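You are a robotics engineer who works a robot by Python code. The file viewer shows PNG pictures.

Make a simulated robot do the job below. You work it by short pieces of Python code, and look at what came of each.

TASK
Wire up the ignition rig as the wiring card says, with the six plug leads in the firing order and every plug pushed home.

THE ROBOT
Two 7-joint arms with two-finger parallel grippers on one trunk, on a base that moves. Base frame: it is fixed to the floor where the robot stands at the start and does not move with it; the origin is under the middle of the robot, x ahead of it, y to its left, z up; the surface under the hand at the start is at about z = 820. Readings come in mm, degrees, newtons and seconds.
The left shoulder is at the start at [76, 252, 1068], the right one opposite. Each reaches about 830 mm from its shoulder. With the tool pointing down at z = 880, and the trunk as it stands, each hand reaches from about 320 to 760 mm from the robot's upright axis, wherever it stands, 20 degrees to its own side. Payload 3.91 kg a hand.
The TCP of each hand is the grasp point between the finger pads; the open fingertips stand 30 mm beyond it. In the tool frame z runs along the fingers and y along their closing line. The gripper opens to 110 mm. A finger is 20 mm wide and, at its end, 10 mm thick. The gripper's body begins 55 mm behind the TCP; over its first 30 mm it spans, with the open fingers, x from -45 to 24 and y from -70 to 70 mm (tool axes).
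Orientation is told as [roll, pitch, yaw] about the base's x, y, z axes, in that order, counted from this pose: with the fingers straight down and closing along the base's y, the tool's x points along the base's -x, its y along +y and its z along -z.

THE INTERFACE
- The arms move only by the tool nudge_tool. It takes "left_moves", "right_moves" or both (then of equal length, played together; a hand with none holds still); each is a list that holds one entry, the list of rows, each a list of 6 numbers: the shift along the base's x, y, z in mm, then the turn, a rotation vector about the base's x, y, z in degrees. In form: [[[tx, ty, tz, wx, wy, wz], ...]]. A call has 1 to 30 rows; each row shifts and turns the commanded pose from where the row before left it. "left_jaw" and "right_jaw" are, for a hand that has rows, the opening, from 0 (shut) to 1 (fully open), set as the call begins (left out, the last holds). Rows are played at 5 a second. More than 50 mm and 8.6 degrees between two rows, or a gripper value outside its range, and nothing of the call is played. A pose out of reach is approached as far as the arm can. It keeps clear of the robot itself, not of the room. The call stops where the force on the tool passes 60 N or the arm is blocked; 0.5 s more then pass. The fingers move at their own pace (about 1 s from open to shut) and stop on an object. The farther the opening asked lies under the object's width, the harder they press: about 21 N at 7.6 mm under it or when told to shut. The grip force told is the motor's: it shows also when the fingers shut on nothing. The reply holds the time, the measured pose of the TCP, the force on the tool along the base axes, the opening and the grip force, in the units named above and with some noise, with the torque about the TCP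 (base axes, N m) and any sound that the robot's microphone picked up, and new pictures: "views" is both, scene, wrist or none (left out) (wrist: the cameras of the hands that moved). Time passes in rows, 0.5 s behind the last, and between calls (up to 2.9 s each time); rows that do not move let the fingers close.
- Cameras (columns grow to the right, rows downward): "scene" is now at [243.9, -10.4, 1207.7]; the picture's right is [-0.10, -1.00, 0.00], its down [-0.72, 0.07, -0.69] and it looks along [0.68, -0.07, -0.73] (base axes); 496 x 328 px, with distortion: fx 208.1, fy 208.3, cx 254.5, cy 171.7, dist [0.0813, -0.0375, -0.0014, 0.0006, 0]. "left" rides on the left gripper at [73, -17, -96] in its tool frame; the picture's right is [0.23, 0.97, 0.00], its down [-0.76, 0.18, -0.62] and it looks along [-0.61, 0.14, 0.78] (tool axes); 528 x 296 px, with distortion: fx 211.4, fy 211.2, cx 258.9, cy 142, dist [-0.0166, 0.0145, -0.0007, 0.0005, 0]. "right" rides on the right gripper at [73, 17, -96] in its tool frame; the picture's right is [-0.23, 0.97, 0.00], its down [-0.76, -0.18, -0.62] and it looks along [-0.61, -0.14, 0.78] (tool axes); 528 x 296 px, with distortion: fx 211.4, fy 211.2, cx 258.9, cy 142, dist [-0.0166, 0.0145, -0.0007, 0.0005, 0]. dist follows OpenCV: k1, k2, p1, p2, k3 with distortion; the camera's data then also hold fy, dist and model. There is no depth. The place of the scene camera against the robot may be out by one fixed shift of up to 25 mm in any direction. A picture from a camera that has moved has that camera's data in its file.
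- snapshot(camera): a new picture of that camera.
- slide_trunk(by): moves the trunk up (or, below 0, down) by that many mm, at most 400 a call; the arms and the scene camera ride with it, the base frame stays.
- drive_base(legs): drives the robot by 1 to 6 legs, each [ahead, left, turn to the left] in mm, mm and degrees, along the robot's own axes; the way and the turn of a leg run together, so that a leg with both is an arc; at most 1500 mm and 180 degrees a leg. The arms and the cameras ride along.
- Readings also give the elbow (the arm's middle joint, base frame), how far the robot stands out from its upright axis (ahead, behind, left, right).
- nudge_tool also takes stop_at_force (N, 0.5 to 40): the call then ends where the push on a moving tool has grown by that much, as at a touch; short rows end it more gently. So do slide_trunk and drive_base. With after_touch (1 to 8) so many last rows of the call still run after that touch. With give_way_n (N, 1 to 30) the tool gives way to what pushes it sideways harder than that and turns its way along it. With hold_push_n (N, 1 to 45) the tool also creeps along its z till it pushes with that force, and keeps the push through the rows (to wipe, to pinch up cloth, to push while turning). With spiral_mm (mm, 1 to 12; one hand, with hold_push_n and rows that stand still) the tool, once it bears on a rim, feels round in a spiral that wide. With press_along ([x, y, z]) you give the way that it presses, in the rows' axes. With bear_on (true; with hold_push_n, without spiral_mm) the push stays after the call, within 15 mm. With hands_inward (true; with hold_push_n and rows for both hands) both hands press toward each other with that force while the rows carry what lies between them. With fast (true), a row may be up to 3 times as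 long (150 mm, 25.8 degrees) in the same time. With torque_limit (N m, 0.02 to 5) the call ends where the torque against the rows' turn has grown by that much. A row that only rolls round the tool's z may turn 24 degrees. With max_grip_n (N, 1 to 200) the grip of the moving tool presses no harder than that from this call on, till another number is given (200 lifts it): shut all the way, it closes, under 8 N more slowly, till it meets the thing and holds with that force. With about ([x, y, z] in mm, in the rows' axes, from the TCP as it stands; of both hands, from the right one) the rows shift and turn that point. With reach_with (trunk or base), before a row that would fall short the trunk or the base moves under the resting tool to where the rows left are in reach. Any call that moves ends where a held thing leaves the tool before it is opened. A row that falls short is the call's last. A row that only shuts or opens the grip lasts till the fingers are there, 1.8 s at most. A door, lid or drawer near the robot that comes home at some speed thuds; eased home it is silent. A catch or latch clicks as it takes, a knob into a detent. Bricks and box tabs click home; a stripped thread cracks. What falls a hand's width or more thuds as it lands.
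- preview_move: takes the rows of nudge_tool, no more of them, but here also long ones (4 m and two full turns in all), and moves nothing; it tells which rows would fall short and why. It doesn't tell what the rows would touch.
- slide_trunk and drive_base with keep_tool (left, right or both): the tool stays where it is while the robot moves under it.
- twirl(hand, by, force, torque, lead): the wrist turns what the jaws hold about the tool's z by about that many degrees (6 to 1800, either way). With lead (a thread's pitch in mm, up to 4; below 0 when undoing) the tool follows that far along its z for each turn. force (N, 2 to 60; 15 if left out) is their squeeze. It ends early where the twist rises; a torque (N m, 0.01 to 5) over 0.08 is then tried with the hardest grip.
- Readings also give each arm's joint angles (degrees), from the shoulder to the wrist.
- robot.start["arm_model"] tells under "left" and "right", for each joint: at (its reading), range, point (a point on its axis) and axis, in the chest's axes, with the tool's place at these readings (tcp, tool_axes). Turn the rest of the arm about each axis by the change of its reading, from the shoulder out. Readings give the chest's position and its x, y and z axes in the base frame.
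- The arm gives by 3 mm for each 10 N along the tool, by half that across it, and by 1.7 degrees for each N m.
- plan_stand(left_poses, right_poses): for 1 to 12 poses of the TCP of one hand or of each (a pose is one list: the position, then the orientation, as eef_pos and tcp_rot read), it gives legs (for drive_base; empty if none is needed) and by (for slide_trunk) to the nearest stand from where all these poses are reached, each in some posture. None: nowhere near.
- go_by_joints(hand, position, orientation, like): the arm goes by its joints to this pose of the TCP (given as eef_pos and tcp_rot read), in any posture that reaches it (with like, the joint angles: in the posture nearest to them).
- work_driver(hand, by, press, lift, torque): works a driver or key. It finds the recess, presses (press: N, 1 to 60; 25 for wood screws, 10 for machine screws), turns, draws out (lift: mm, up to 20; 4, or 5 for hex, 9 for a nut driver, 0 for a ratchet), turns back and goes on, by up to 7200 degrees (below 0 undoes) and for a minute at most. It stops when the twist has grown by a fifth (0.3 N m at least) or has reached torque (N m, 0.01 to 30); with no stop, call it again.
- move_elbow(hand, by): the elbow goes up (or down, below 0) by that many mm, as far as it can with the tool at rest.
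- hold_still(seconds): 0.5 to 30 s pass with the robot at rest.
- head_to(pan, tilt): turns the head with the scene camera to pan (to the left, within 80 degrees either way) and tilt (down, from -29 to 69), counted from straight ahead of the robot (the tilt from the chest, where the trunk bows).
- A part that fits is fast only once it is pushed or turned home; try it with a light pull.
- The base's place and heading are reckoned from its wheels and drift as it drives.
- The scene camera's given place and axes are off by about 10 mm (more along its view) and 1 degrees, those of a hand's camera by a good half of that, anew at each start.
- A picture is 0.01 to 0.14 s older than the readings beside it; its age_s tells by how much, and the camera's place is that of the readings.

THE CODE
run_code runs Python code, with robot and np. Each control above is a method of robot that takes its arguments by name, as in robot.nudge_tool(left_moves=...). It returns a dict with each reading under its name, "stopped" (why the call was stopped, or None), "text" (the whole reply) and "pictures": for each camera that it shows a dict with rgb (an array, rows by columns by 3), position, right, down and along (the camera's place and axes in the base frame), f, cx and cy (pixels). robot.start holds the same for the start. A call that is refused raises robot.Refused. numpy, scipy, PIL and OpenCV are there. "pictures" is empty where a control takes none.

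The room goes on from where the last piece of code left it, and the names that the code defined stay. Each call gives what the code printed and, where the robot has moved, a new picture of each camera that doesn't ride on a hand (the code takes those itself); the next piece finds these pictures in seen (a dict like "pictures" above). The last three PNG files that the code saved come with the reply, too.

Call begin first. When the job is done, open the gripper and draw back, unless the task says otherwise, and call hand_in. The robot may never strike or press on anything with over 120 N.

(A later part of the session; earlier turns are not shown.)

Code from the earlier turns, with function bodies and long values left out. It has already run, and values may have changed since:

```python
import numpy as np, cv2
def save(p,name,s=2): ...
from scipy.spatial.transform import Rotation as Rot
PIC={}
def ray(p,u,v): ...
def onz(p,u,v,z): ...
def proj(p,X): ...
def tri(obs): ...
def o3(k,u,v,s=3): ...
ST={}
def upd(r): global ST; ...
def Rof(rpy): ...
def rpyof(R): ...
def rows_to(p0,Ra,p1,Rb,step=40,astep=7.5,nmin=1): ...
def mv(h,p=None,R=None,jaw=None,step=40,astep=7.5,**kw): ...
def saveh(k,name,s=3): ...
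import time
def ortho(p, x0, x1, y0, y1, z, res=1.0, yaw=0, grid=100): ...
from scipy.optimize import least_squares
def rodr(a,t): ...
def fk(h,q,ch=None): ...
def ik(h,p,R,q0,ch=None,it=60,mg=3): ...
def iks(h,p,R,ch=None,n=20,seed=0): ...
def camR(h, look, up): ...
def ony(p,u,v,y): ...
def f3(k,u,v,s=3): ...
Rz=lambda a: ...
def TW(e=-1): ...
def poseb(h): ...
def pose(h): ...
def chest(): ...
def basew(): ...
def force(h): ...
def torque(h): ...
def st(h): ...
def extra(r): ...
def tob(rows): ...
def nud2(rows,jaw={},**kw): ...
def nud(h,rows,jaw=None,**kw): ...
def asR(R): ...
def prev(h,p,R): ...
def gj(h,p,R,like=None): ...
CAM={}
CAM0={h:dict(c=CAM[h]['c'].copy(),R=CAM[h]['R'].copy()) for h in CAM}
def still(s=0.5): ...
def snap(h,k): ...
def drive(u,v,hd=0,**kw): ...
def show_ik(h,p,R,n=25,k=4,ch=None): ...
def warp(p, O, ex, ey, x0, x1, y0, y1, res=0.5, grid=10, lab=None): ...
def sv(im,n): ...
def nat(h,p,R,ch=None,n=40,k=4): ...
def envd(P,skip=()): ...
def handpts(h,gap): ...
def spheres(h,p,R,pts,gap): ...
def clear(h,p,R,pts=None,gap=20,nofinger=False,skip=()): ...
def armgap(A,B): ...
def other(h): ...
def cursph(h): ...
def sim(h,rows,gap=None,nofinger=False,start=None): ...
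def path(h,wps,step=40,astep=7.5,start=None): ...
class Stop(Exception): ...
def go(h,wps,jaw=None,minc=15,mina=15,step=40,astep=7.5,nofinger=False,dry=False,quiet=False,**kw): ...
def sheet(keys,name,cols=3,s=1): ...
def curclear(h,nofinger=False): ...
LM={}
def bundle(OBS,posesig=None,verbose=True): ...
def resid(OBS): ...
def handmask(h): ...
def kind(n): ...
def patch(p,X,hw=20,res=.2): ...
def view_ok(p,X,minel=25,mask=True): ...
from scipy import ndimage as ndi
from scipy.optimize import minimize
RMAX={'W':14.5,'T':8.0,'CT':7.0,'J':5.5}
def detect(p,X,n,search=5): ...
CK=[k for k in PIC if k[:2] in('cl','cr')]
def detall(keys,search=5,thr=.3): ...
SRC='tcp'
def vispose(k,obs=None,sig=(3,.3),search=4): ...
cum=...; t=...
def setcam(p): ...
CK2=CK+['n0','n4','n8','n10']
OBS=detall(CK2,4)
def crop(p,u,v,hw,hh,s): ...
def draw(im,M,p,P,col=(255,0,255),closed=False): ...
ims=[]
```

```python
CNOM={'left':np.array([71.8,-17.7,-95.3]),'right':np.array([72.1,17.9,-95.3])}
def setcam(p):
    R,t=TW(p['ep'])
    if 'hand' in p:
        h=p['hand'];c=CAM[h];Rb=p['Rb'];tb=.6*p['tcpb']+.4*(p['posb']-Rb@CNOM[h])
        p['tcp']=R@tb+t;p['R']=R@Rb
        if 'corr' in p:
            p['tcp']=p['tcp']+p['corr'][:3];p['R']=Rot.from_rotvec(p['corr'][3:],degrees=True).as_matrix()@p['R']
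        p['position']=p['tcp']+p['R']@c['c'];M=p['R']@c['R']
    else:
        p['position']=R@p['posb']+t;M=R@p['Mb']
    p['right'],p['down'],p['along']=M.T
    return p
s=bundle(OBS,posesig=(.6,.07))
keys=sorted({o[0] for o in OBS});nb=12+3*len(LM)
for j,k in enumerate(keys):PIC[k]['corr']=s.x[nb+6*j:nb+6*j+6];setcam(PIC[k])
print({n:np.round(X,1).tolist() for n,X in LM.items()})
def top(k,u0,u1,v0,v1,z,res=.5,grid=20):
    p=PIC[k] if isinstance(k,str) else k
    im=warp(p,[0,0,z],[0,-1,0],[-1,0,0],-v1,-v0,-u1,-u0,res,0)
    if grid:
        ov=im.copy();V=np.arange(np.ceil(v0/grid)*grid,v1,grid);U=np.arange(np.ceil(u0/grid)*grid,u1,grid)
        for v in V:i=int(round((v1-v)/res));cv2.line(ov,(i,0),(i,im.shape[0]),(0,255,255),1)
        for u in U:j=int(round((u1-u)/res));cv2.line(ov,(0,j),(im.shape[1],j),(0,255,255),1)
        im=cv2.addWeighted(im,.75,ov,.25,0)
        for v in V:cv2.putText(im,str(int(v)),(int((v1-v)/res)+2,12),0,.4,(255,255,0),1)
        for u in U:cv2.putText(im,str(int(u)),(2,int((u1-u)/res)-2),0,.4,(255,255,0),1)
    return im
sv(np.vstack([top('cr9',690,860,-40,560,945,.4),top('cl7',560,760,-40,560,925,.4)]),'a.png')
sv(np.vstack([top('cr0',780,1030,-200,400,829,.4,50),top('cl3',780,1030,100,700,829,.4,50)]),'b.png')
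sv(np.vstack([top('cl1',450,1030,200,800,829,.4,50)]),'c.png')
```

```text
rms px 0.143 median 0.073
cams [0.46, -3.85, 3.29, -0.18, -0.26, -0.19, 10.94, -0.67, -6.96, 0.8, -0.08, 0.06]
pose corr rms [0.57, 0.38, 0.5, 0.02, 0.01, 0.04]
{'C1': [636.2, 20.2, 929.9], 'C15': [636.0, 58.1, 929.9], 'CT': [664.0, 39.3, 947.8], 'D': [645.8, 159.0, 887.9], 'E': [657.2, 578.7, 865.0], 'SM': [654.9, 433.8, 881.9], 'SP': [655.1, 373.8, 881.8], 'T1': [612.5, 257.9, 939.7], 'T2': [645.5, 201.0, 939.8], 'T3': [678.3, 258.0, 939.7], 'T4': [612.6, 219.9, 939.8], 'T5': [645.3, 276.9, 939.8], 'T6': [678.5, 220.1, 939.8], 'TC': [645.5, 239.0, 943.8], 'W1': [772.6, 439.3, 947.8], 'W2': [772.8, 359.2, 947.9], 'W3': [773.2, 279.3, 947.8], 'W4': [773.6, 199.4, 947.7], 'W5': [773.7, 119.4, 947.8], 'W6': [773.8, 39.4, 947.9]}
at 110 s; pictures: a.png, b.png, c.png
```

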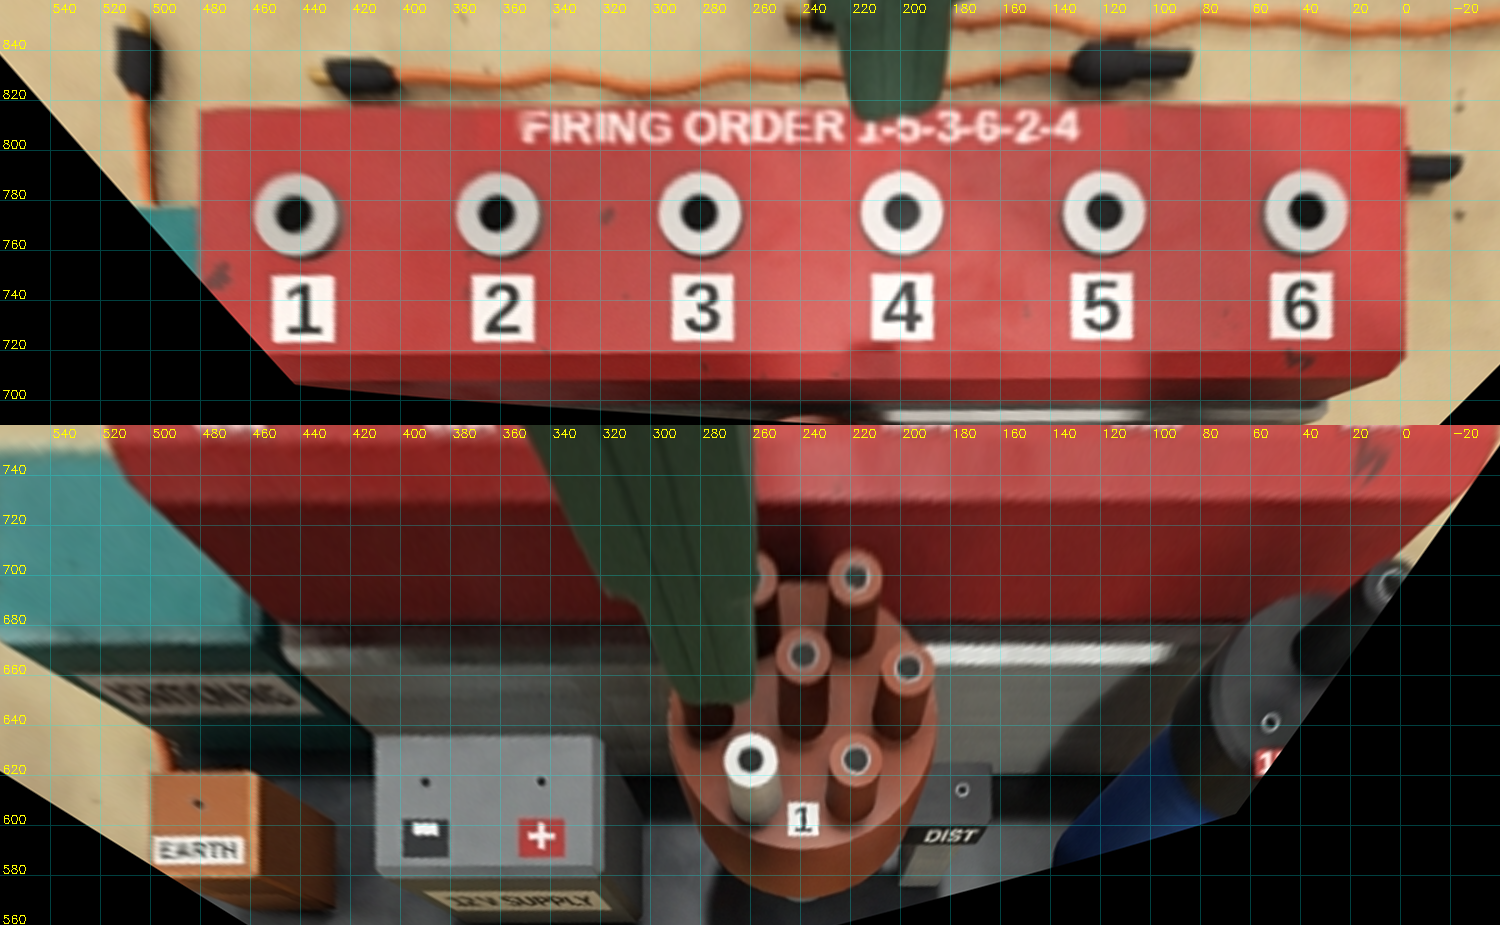

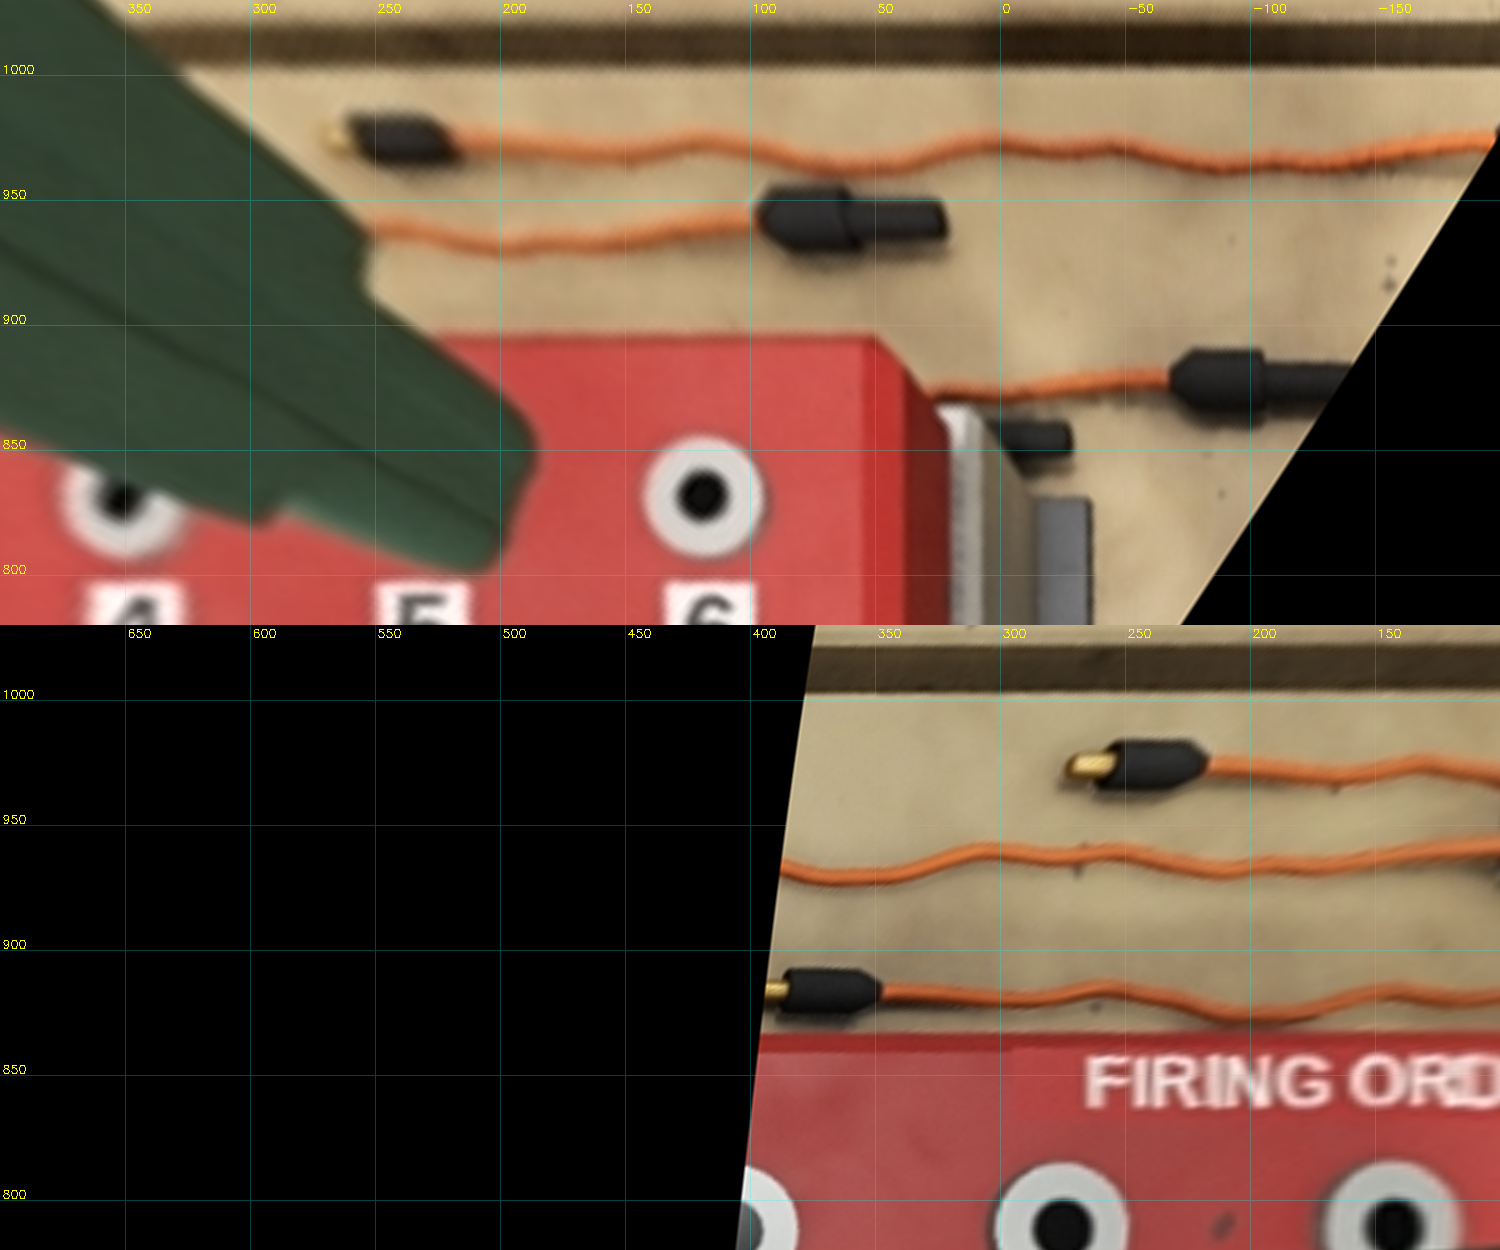

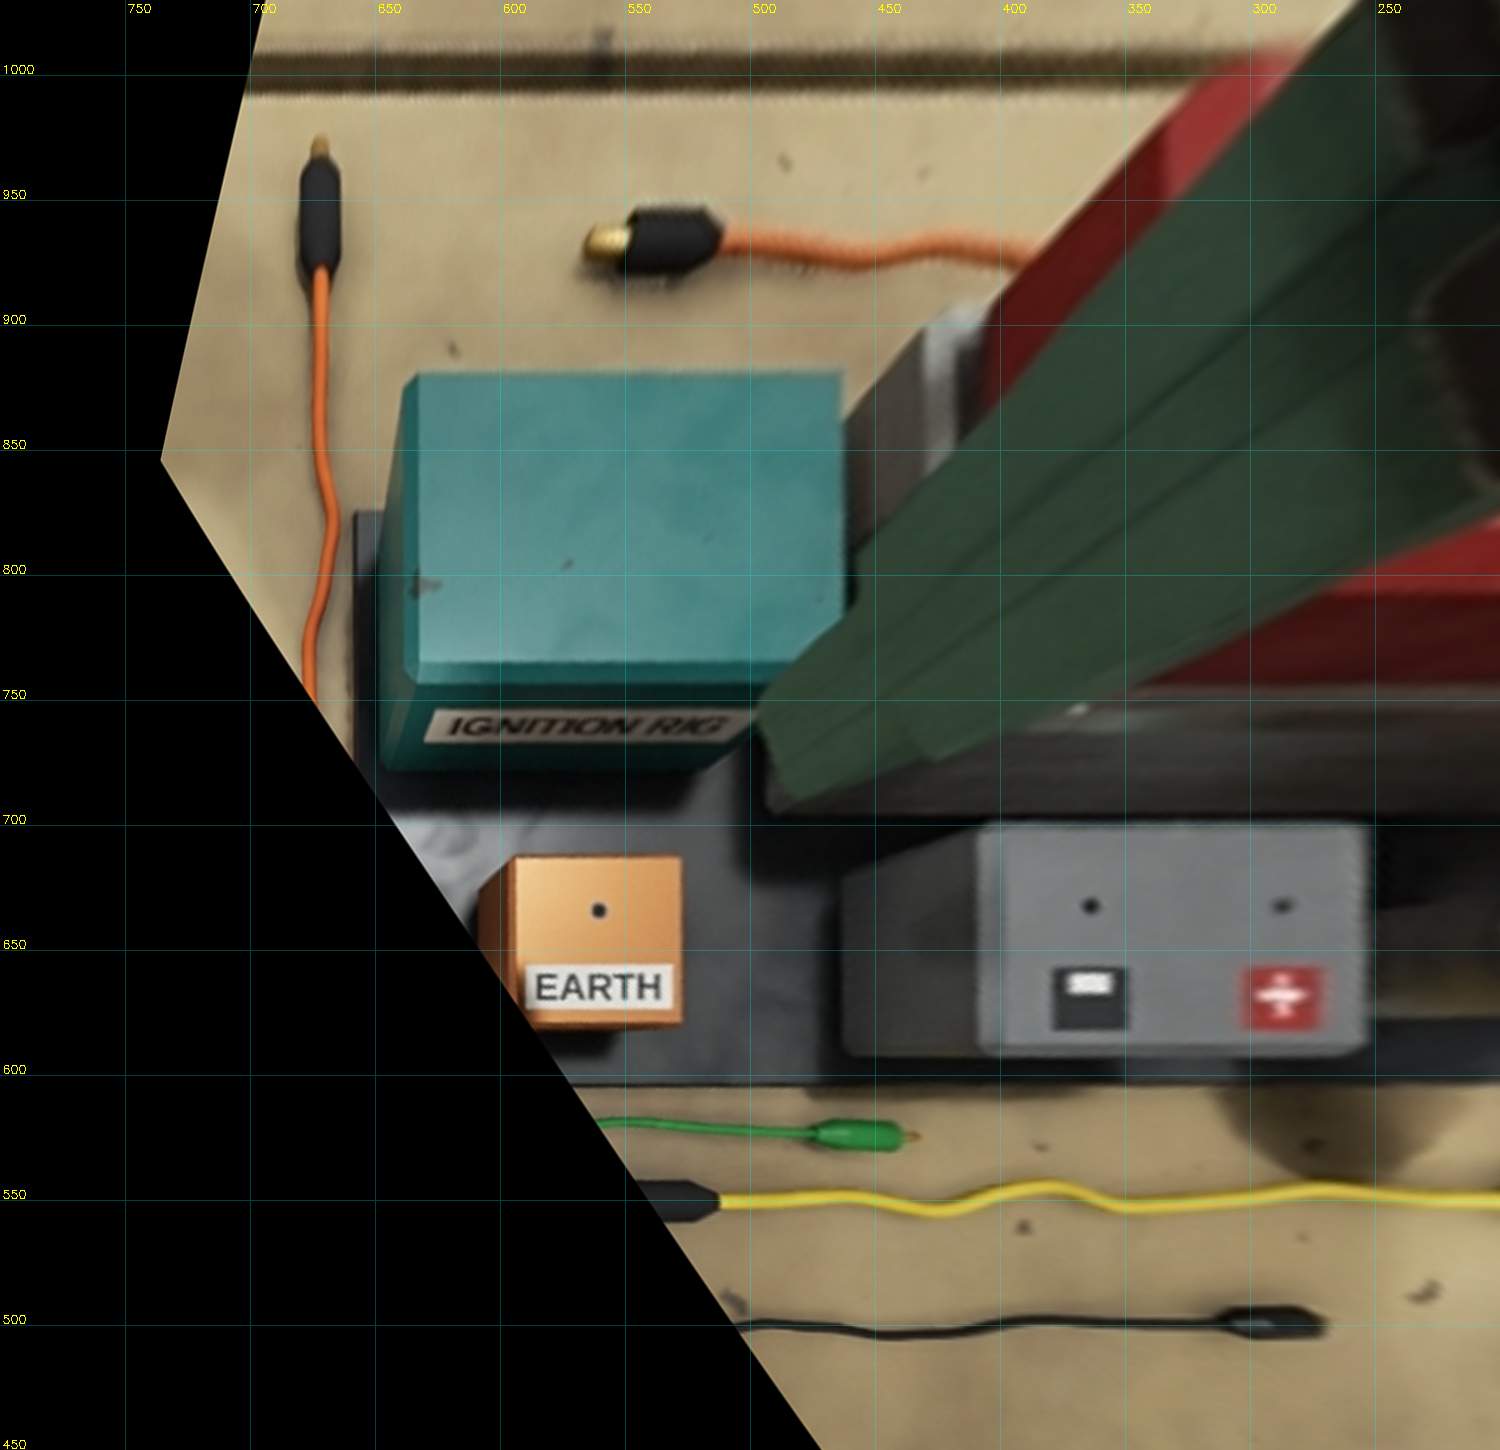

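```python
go('right',[([640,-60,1200],[0,-30,40])])
SC=dict(c=np.zeros(3),R=np.eye(3))
def setcam(p):
    R,t=TW(p['ep'])
    if 'hand' in p:
        h=p['hand'];c=CAM[h];Rb=p['Rb'];tb=.6*p['tcpb']+.4*(p['posb']-Rb@CNOM[h])
        p['tcp']=R@tb+t;p['R']=R@Rb
        if 'corr' in p:
            p['tcp']=p['tcp']+p['corr'][:3];p['R']=Rot.from_rotvec(p['corr'][3:],degrees=True).as_matrix()@p['R']
        p['position']=p['tcp']+p['R']@c['c'];M=p['R']@c['R']
    else:
        U,_,V=np.linalg.svd(p['Mb']);Mb=U@V
        p['position']=R@(p['posb']+Mb@SC['c'])+t;M=R@Mb@SC['R']
    p['right'],p['down'],p['along']=M.T
    return p
still();p=snap('scene','s6')
# g3 hand-read points (3x)
pts=dict(W1=(675,459),W2=(751,460),W3=(827,460),W4=(903,460),W5=(980,460),W6=(1058,460),T1=(864,585),T4=(907,586),SM=(674,586),SP=(735,586),E=(530,594),CT=(1099,539))
def fitscene(obs):
    def res(x):
        SC['c']=x[:3];SC['R']=Rot.from_rotvec(x[3:],degrees=True).as_matrix()
        return np.r_[np.concatenate([(proj(setcam(PIC[k]),LM[n])[0]-[u,v])/.4 for k,n,u,v in obs]),x[:3]/20,x[3:]/1.5]
    s=least_squares(res,np.zeros(6),loss='soft_l1');r=res(s.x);print('scene',np.round(s.x,2).tolist(),'rms',np.sqrt((r[:-6]**2).mean())*.4)
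so=[('g3',n,(u+.5)/3-.5,(v+.5)/3-.5) for n,(u,v) in pts.items()];fitscene(so)
so=[]
for k in('g3','s6'):
    p=setcam(PIC[k])
    for n in['W1','W2','W3','W4','W5','W6','T1','SM','SP','E']:
        Y,c=detect(p,LM[n],n,5)
        if c<.35:so.append((k,n,*proj(p,Y)[0]))
print(len(so));fitscene(so)
for k,h in(('l0','left'),('r0','right')):
    p=PIC[k];p['ep']=0;p['hand']=h
    if 'posb' not in p:p['posb']=np.array(p['position']);p['Mb']=np.stack([p['right'],p['down'],p['along']],1)
    p['tcpb']=np.array(robot.start[h+'_eef_pos']);p['Rb']=Rof(robot.start[h+'_tcp_rot']);setcam(p)
for k in('s0','s2','s4'):
    p=PIC[k]
    if 'posb' not in p:p['posb']=np.array(p['position']);p['Mb']=np.stack([p['right'],p['down'],p['along']],1)
    p['ep']=0;setcam(p)
setcam(PIC['g3'])
print('TL',tri([o3('s0',808,270),o3('s2',198,450),o3('l0',95,307),o3('g3',1198,568),o3('s4',714,488)]))
print('TR',tri([o3('s2',973,278),o3('r0',-3,463),o3('s4',1345,510)]))
print('BL',onz(*o3('g3',1128,975),821),onz(*o3('s4',708,860),821),'BR',onz(*o3('s4',1260,898),821),'plate',onz(*o3('g3',1035,718),822))
print('white',tri([o3('s0',604,371),o3('l0',538,413)]))
saveh('s6','a.png')
```

```text
right pos [ 638.   -59.8 1198.5] rot [  0.3 -30.5  40.2] F [ 0.9 -0.1 -0.1] gap 0.0 gf 16.6 q [111  65 -62  90  98 -90 -14] stopped None
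scene [-14.34, 3.38, -25.97, -0.24, 0.08, -1.04] rms 0.14370090246504771
20
scene [-12.44, 5.42, -24.52, -0.09, -0.04, -0.96] rms 0.04726030329565588
TL (array([ 512.5,   91.1, 1082.1]), [2.2, 3.1, 1.2, 1.1, 1.5])
TR (array([ 516. , -326.7, 1084.6]), [1.2, 0.8, 1.4])
BL [361.3  87.3 821. ] [360.9  89.1 821. ] BR [ 367.3 -334.8  821. ] plate [551.9  92.  822. ]
white (array([607.6, 256.9, 938.8]), [0.1, 0.1])
at 113 s; pictures: scene, a.png
```

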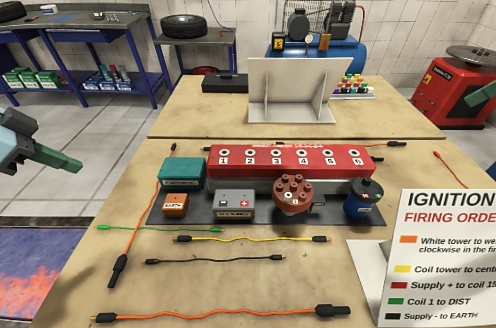

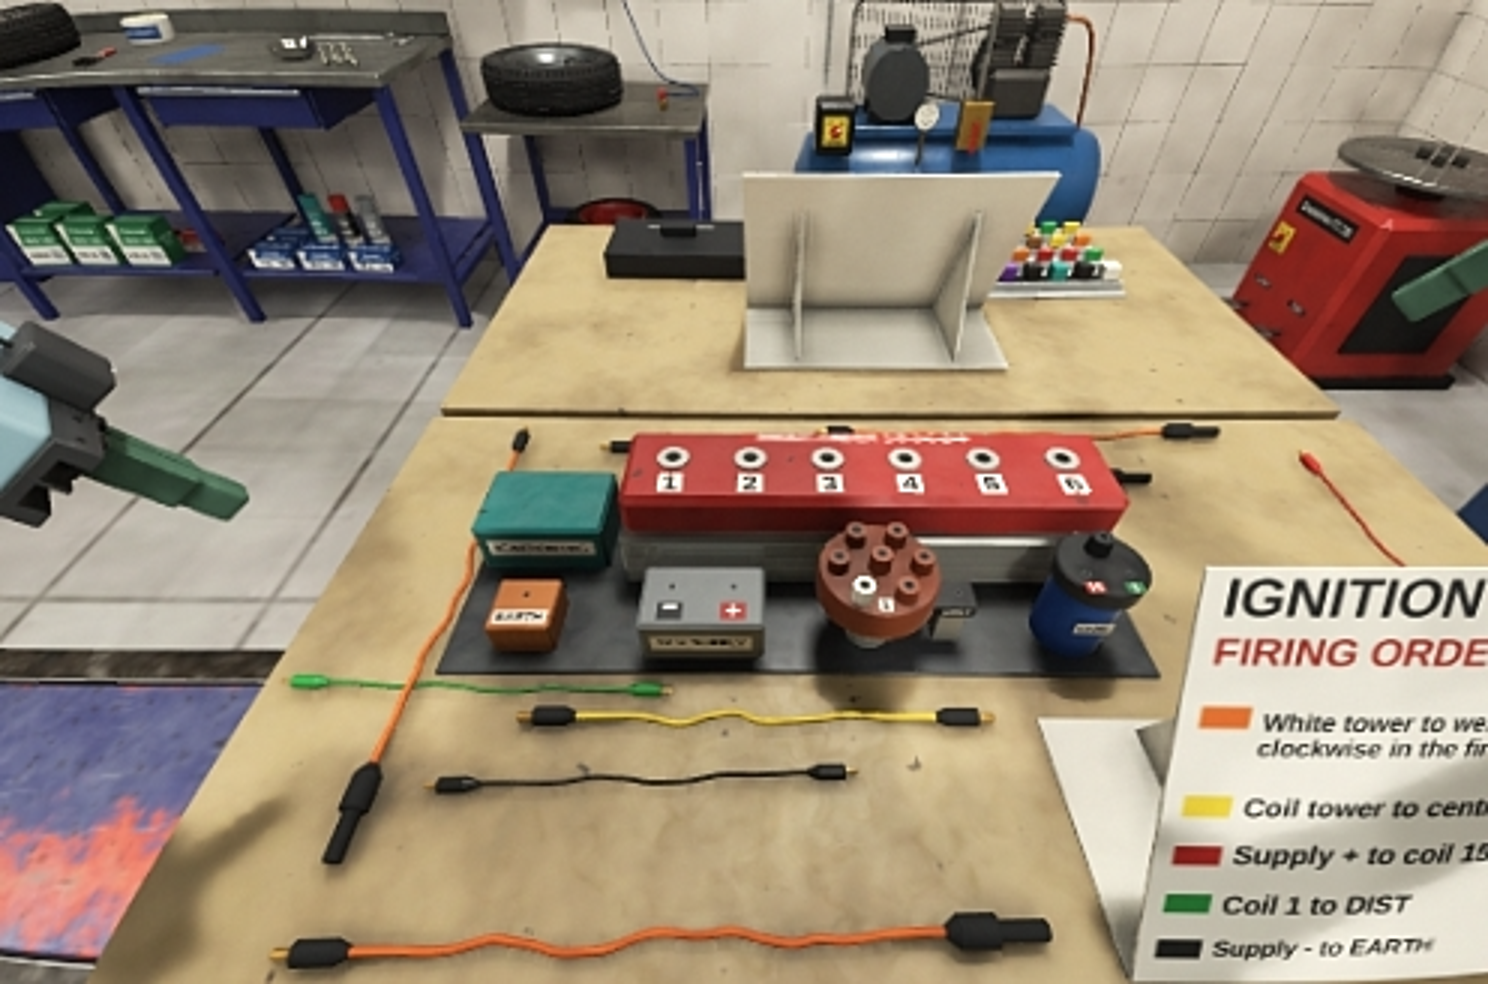

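```python
BOX={'table':([338,-480,770],[1700,815,820]),'cover':([716,-3,820],[822,484,948]),'block':([704,-13,820],[828,494,900]),'plate':([595,-38,820],[829,660,826]),'teal':([720,515,820],[812,650,890]),
     'supply':([608,343,820],[682,465,882]),'earth':([616,550,820],[678,608,865]),'dist':([628,143,820],[662,190,888]),'card2':([1120,-120,820],[1300,420,1110])}
CYL={'cap':(645.5,239,56,924),'towers':(645.5,239,48,942),'coil':(648,39,40,930),'ctower':(664,39.3,10,948)}
CARD=dict(O=np.array([362.,-336,820]),a=np.array([156.,0,265]),b=np.array([0,428.,0]))
go('left',[([470,620,950],[0,0,-90]),([450,600,870],[0,0,-90])],jaw=0)
snap('left','t');print(pose('left')[0],fk('left',ST['left_joint angles'])[0])
r=nud('left',[[0,0,-2,0,0,0]]*15,stop_at_force=3);st('left');print(fk('left',ST['left_joint angles'])[0])
still(1);st('left');print(fk('left',ST['left_joint angles'])[0],snap('left','t')['tcp'])
```

```text
left pos [448.7 601.4 869.7] rot [  0.    0.2 -89.9] F [ 0.3  0.2 -0.1] gap 0.0 gf 15.0 q [ 58  59 -58 130  62 -94 -27] stopped None
[448.7 601.4 869.7] [449.5 600.7 870.5]
   >> stopped in row 13 (left hand): the force on the tool changed by as much as was asked; the commanded pose now lies on the row's line, as far along as the tool got
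left pos [449.1 600.5 849. ] rot [ -0.1   0.2 -89.9] F [0.7 0.2 0.1] gap 0.0 gf 15.2 q [ 56  58 -59 128  59 -92 -28] stopped stopped in row 13 (left hand): the force on the tool changed by as much as was asked; the commanded pose now lies on the row's line, as far along as the tool got
[450.5 600.3 850.3]
left pos [451.3 601.8 850.6] rot [ -0.1   0.2 -89.9] F [ 0.1  0.2 -0.4] gap 0.0 gf 14.9 q [ 56  59 -59 128  59 -92 -28] stopped None
[449.7 601.4 850. ] [451.3 601.4 850.3]
at 119 s; pictures: scene
```

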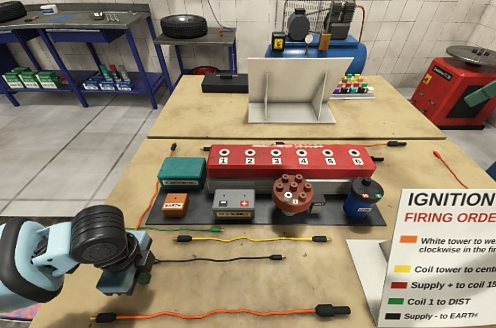

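```python
for n,(u,v) in dict(tipL=(427,786),shL=(437,786),backL=(485,782),backR=(808,770),shR=(846,772),tipR=(858,772)).items():print(n,onz(*o3('s6',u,v),826))
def graspR(a,theta,side):
    # a: plug axis toward tip; side: unit vector (perp. to a) from plug toward the hand; camera on tip side
    a=np.array(a,float);a/=np.linalg.norm(a);n=np.array(side,float);n-=a*(n@a);n/=np.linalg.norm(n)
    t=np.radians(theta);z=np.cos(t)*a-np.sin(t)*n;x=np.sin(t)*a+np.cos(t)*n
    return np.stack([x,np.cross(z,x),z],1)
def tcp_for(G,R,d): return np.array(G,float)-R[:,2]*(30-d)
R=graspR([0,1,0],55,[0,0,1]);print(rpyof(R))
go('left',[([460,590,920],None),(tcp_for([498,598,826+40],R,0),R)],jaw=.3)
still();p=snap('left','b0');saveh('b0','a.png',2);sv(top('b0',460,540,540,660,826,.1,10),'b.png')
```

```text
tipL [488.9 622.6 826. ]
shL [488.8 614.5 826. ]
backL [491.5 576.5 826. ]
backR [500.6 305.5 826. ]
shR [499.3 273.1 826. ]
tipR [499.4 262.8 826. ]
[  0.  35. -90.]
left pos [496.7 579.6 889.7] rot [  0.3  35.  -89.7] F [ 0.6 -0.2  0.9] gap 33.1 gf 0.0 q [  91   37  -96  115   63 -116  -10] stopped None
at 122 s; pictures: scene, a.png, b.png
```

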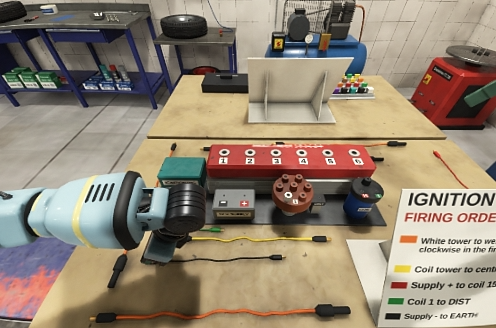

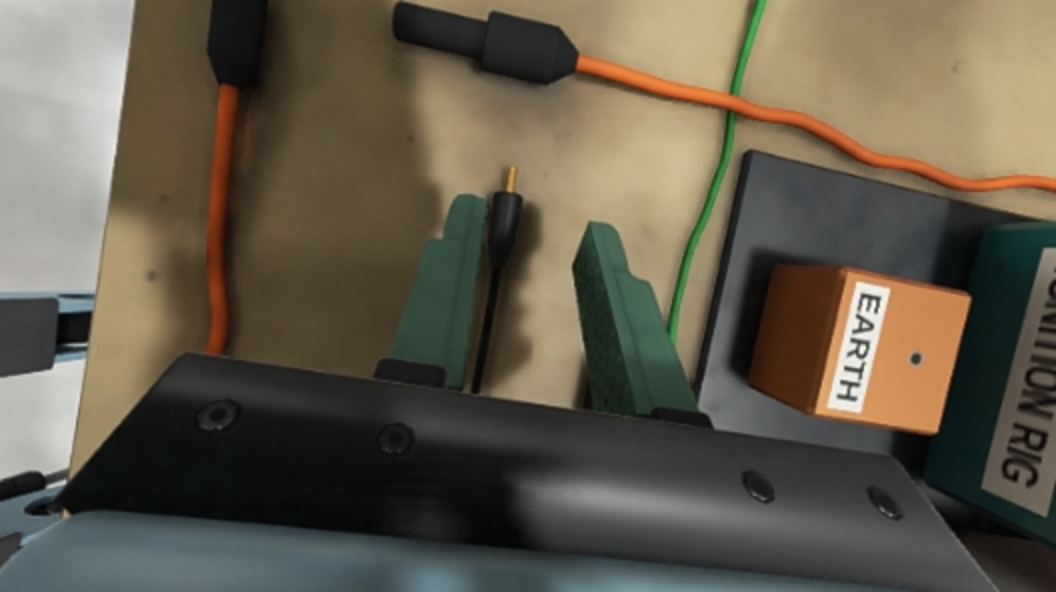

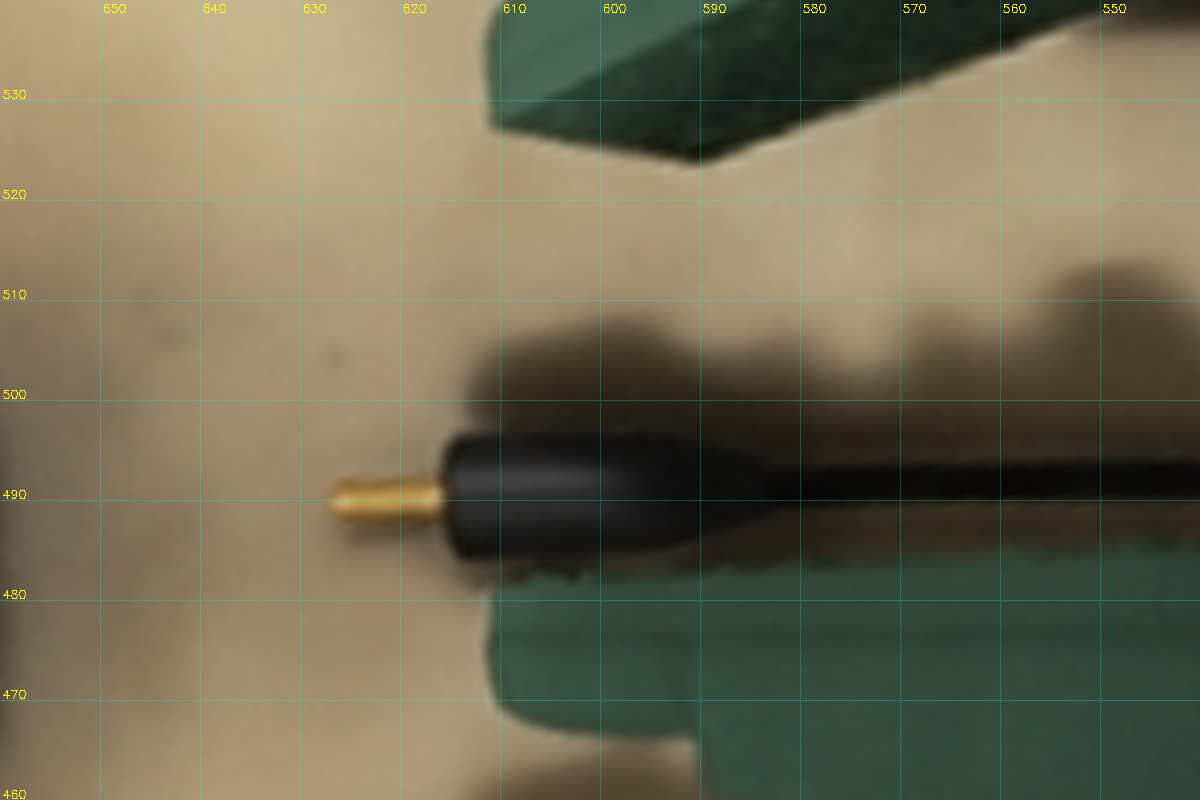

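```python
def est(h):
    # fused TCP estimate
    p,R=pose(h);return .6*p+.4*fk(h,ST[h+'_joint angles'])[0],R
def table_pick(h,S,a,s,theta,rad,d=None,jaw=.3,lean=None):
    a=np.array([a[0],a[1],0.]);a/=np.linalg.norm(a);R=graspR(a,theta,[0,0,1] if lean is None else lean)
    t=np.radians(theta);dmax=(rad-10*np.cos(t))/np.sin(t)
    G=np.array([S[0],S[1],820+rad])-s*a
    p=tcp_for(G,R,dmax)
    go(h,[(p+[0,0,6],R)],jaw=jaw,minc=4,nofinger=True,step=20)
    p1,_=est(h);e=p-p1
    nud(h,[[e[0],e[1],-1.5,0,0,0]]+[[0,0,-1.5,0,0,0]]*5,stop_at_force=2.5);st(h)
    nud(h,[[0,0,.5,0,0,0]]);nud(h,[[0]*6]*6,jaw=0);st(h)
    return p,R
p,R=table_pick('left',[490.2,615.5],[-.038,1],11.5,55,6);print(p)
snap('left','b1');saveh('b1','a.png',2)
```

```text
left pos [490.9 586.2 856.6] rot [ -0.3  35.1 -88.2] F [-0.   0.9 -0.1] gap 33.1 gf 0.2 q [  94   36 -105  112   65 -108   -6] stopped None
   >> stopped in row 6 (left hand): the force on the tool changed by as much as was asked; the commanded pose now lies on the row's line, as far along as the tool got
left pos [492.1 587.9 850.8] rot [ -0.4  35.  -88.3] F [-0.7 -0.3 -0.8] gap 33.1 gf 0.2 q [ 100   35 -113  112   68 -102   -4] stopped stopped in row 6 (left hand): the force on the tool changed by as much as was asked; the commanded pose now lies on the row's line, as far along as the tool got
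left pos [491.4 588.9 850.5] rot [ -0.5  35.  -88.3] F [0.4 0.5 1.2] gap 11.6 gf 21.2 q [ 100   35 -113  112   68 -102   -4] stopped None
[491.3 587.  850.3]
at 127 s; pictures: scene, a.png
```

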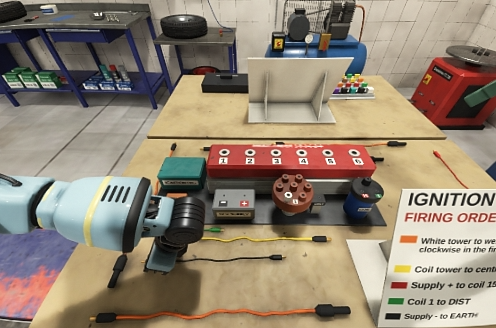

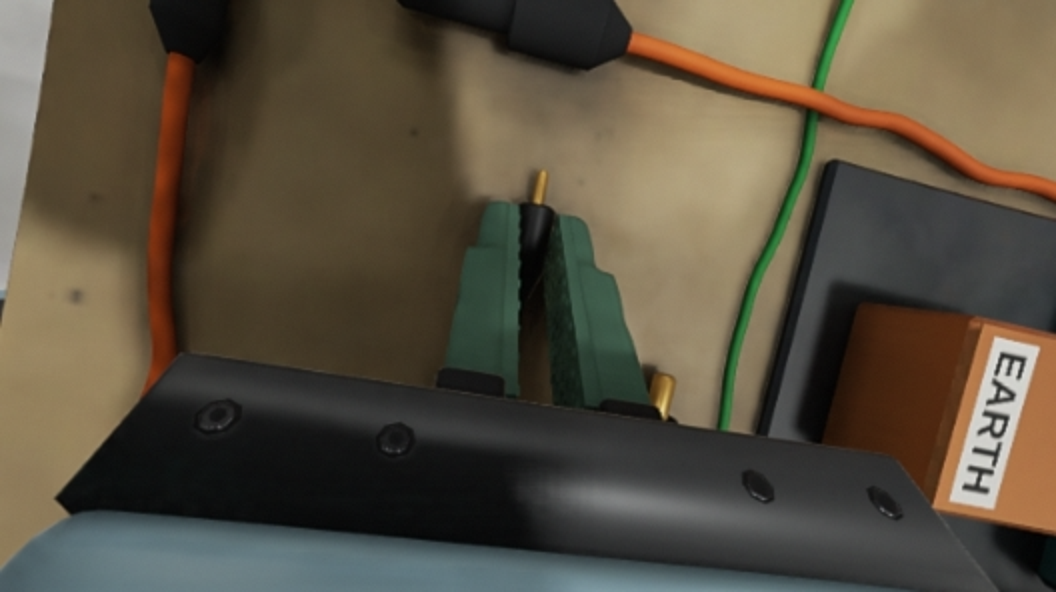

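```python
p,R=pose('left')
go('left',[(p+[0,0,25],None)],nofinger=True,step=15)
go('left',[([490,560,1000],[0,-10,-90]),([490,520,1100],[0,-55,-90])],step=20,astep=4)
still(1);snap('left','b2');saveh('b2','a.png',2);snap('scene','b3');saveh('b3','b.png')
```

```text
left pos [490.4 588.3 874.8] rot [ -0.5  35.  -88.3] F [0. 0. 0.] gap 11.6 gf 21.1 q [ 104   36 -113  115   71 -103   -4] stopped None
left pos [ 490.7  521.3 1098.5] rot [ -0.3 -54.9 -89.4] F [ 0.3 -0.7 -0.3] gap 11.6 gf 21.0 q [104  74 -80 125 130 -53 -50] stopped None
at 134 s; pictures: scene, a.png, b.png
```

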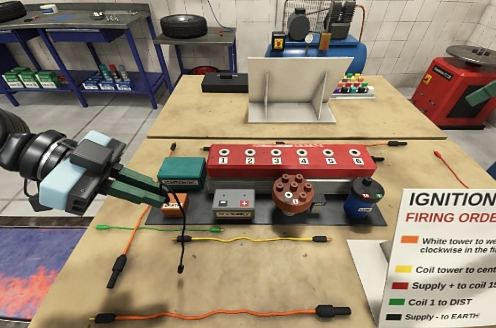

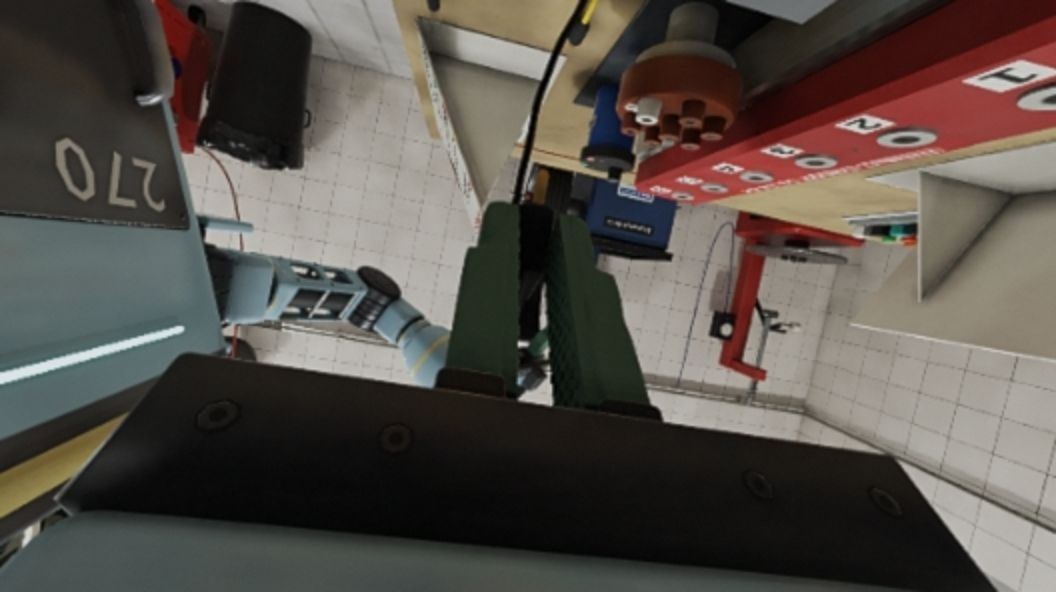

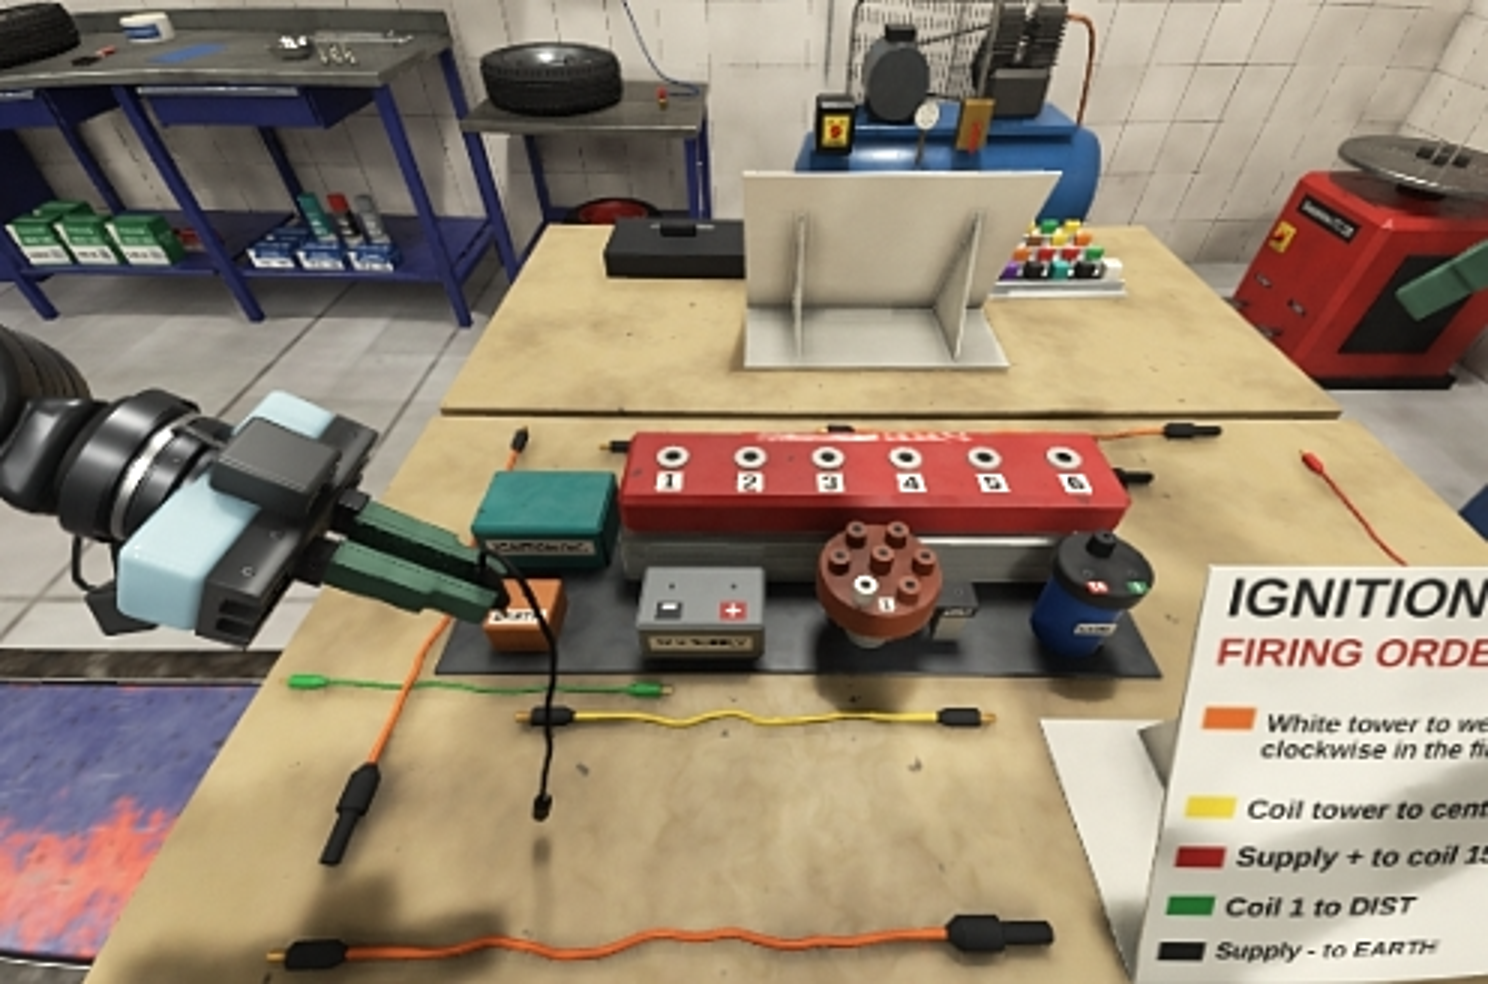

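```python
go('left',[([520,500,1140],[0,-55,-90])],step=15)
R=Rof([0,-45,60])
go('right',[([620,200,1130],[0,-45,60]),([490,340,990],R)],jaw=.4,dry=True)
go('right',[([620,200,1130],[0,-45,60]),([490,340,990],R)],jaw=.4)
print(curclear('right'))
still(1);snap('right','b4');saveh('b4','a.png',2);snap('scene','b5');saveh('b5','b.png');snap('left','b6')
sv(np.hstack([crop(PIC[k],268,100,40,40,8)[0] for k in('b1','b2','b6')]),'c.png')
```

```text
left pos [ 520.4  499.3 1140.3] rot [  0.6 -55.2 -90.4] F [ 0.9 -0.3 -1.3] gap 11.6 gf 20.9 q [108  66 -77 119 130 -56 -44] stopped None
  sim right {'clear': (16.9, 'upper', 'card'), 'arms': (146.4, 'body', 'finger'), 'err': 0.0, 'mg': 12, 'q': array([ 86,  34, -80, 132,  46, -63,  38])}
right pos [489.2 340.6 992.5] rot [ -0.3 -44.9  59.9] F [ 0.1 -0.2 -0.2] gap 44.2 gf 0.0 q [ 84  34 -78 132  46 -64  36] stopped None
(17.7, 'upper', 'card')
at 143 s; pictures: scene, a.png, b.png, c.png
```

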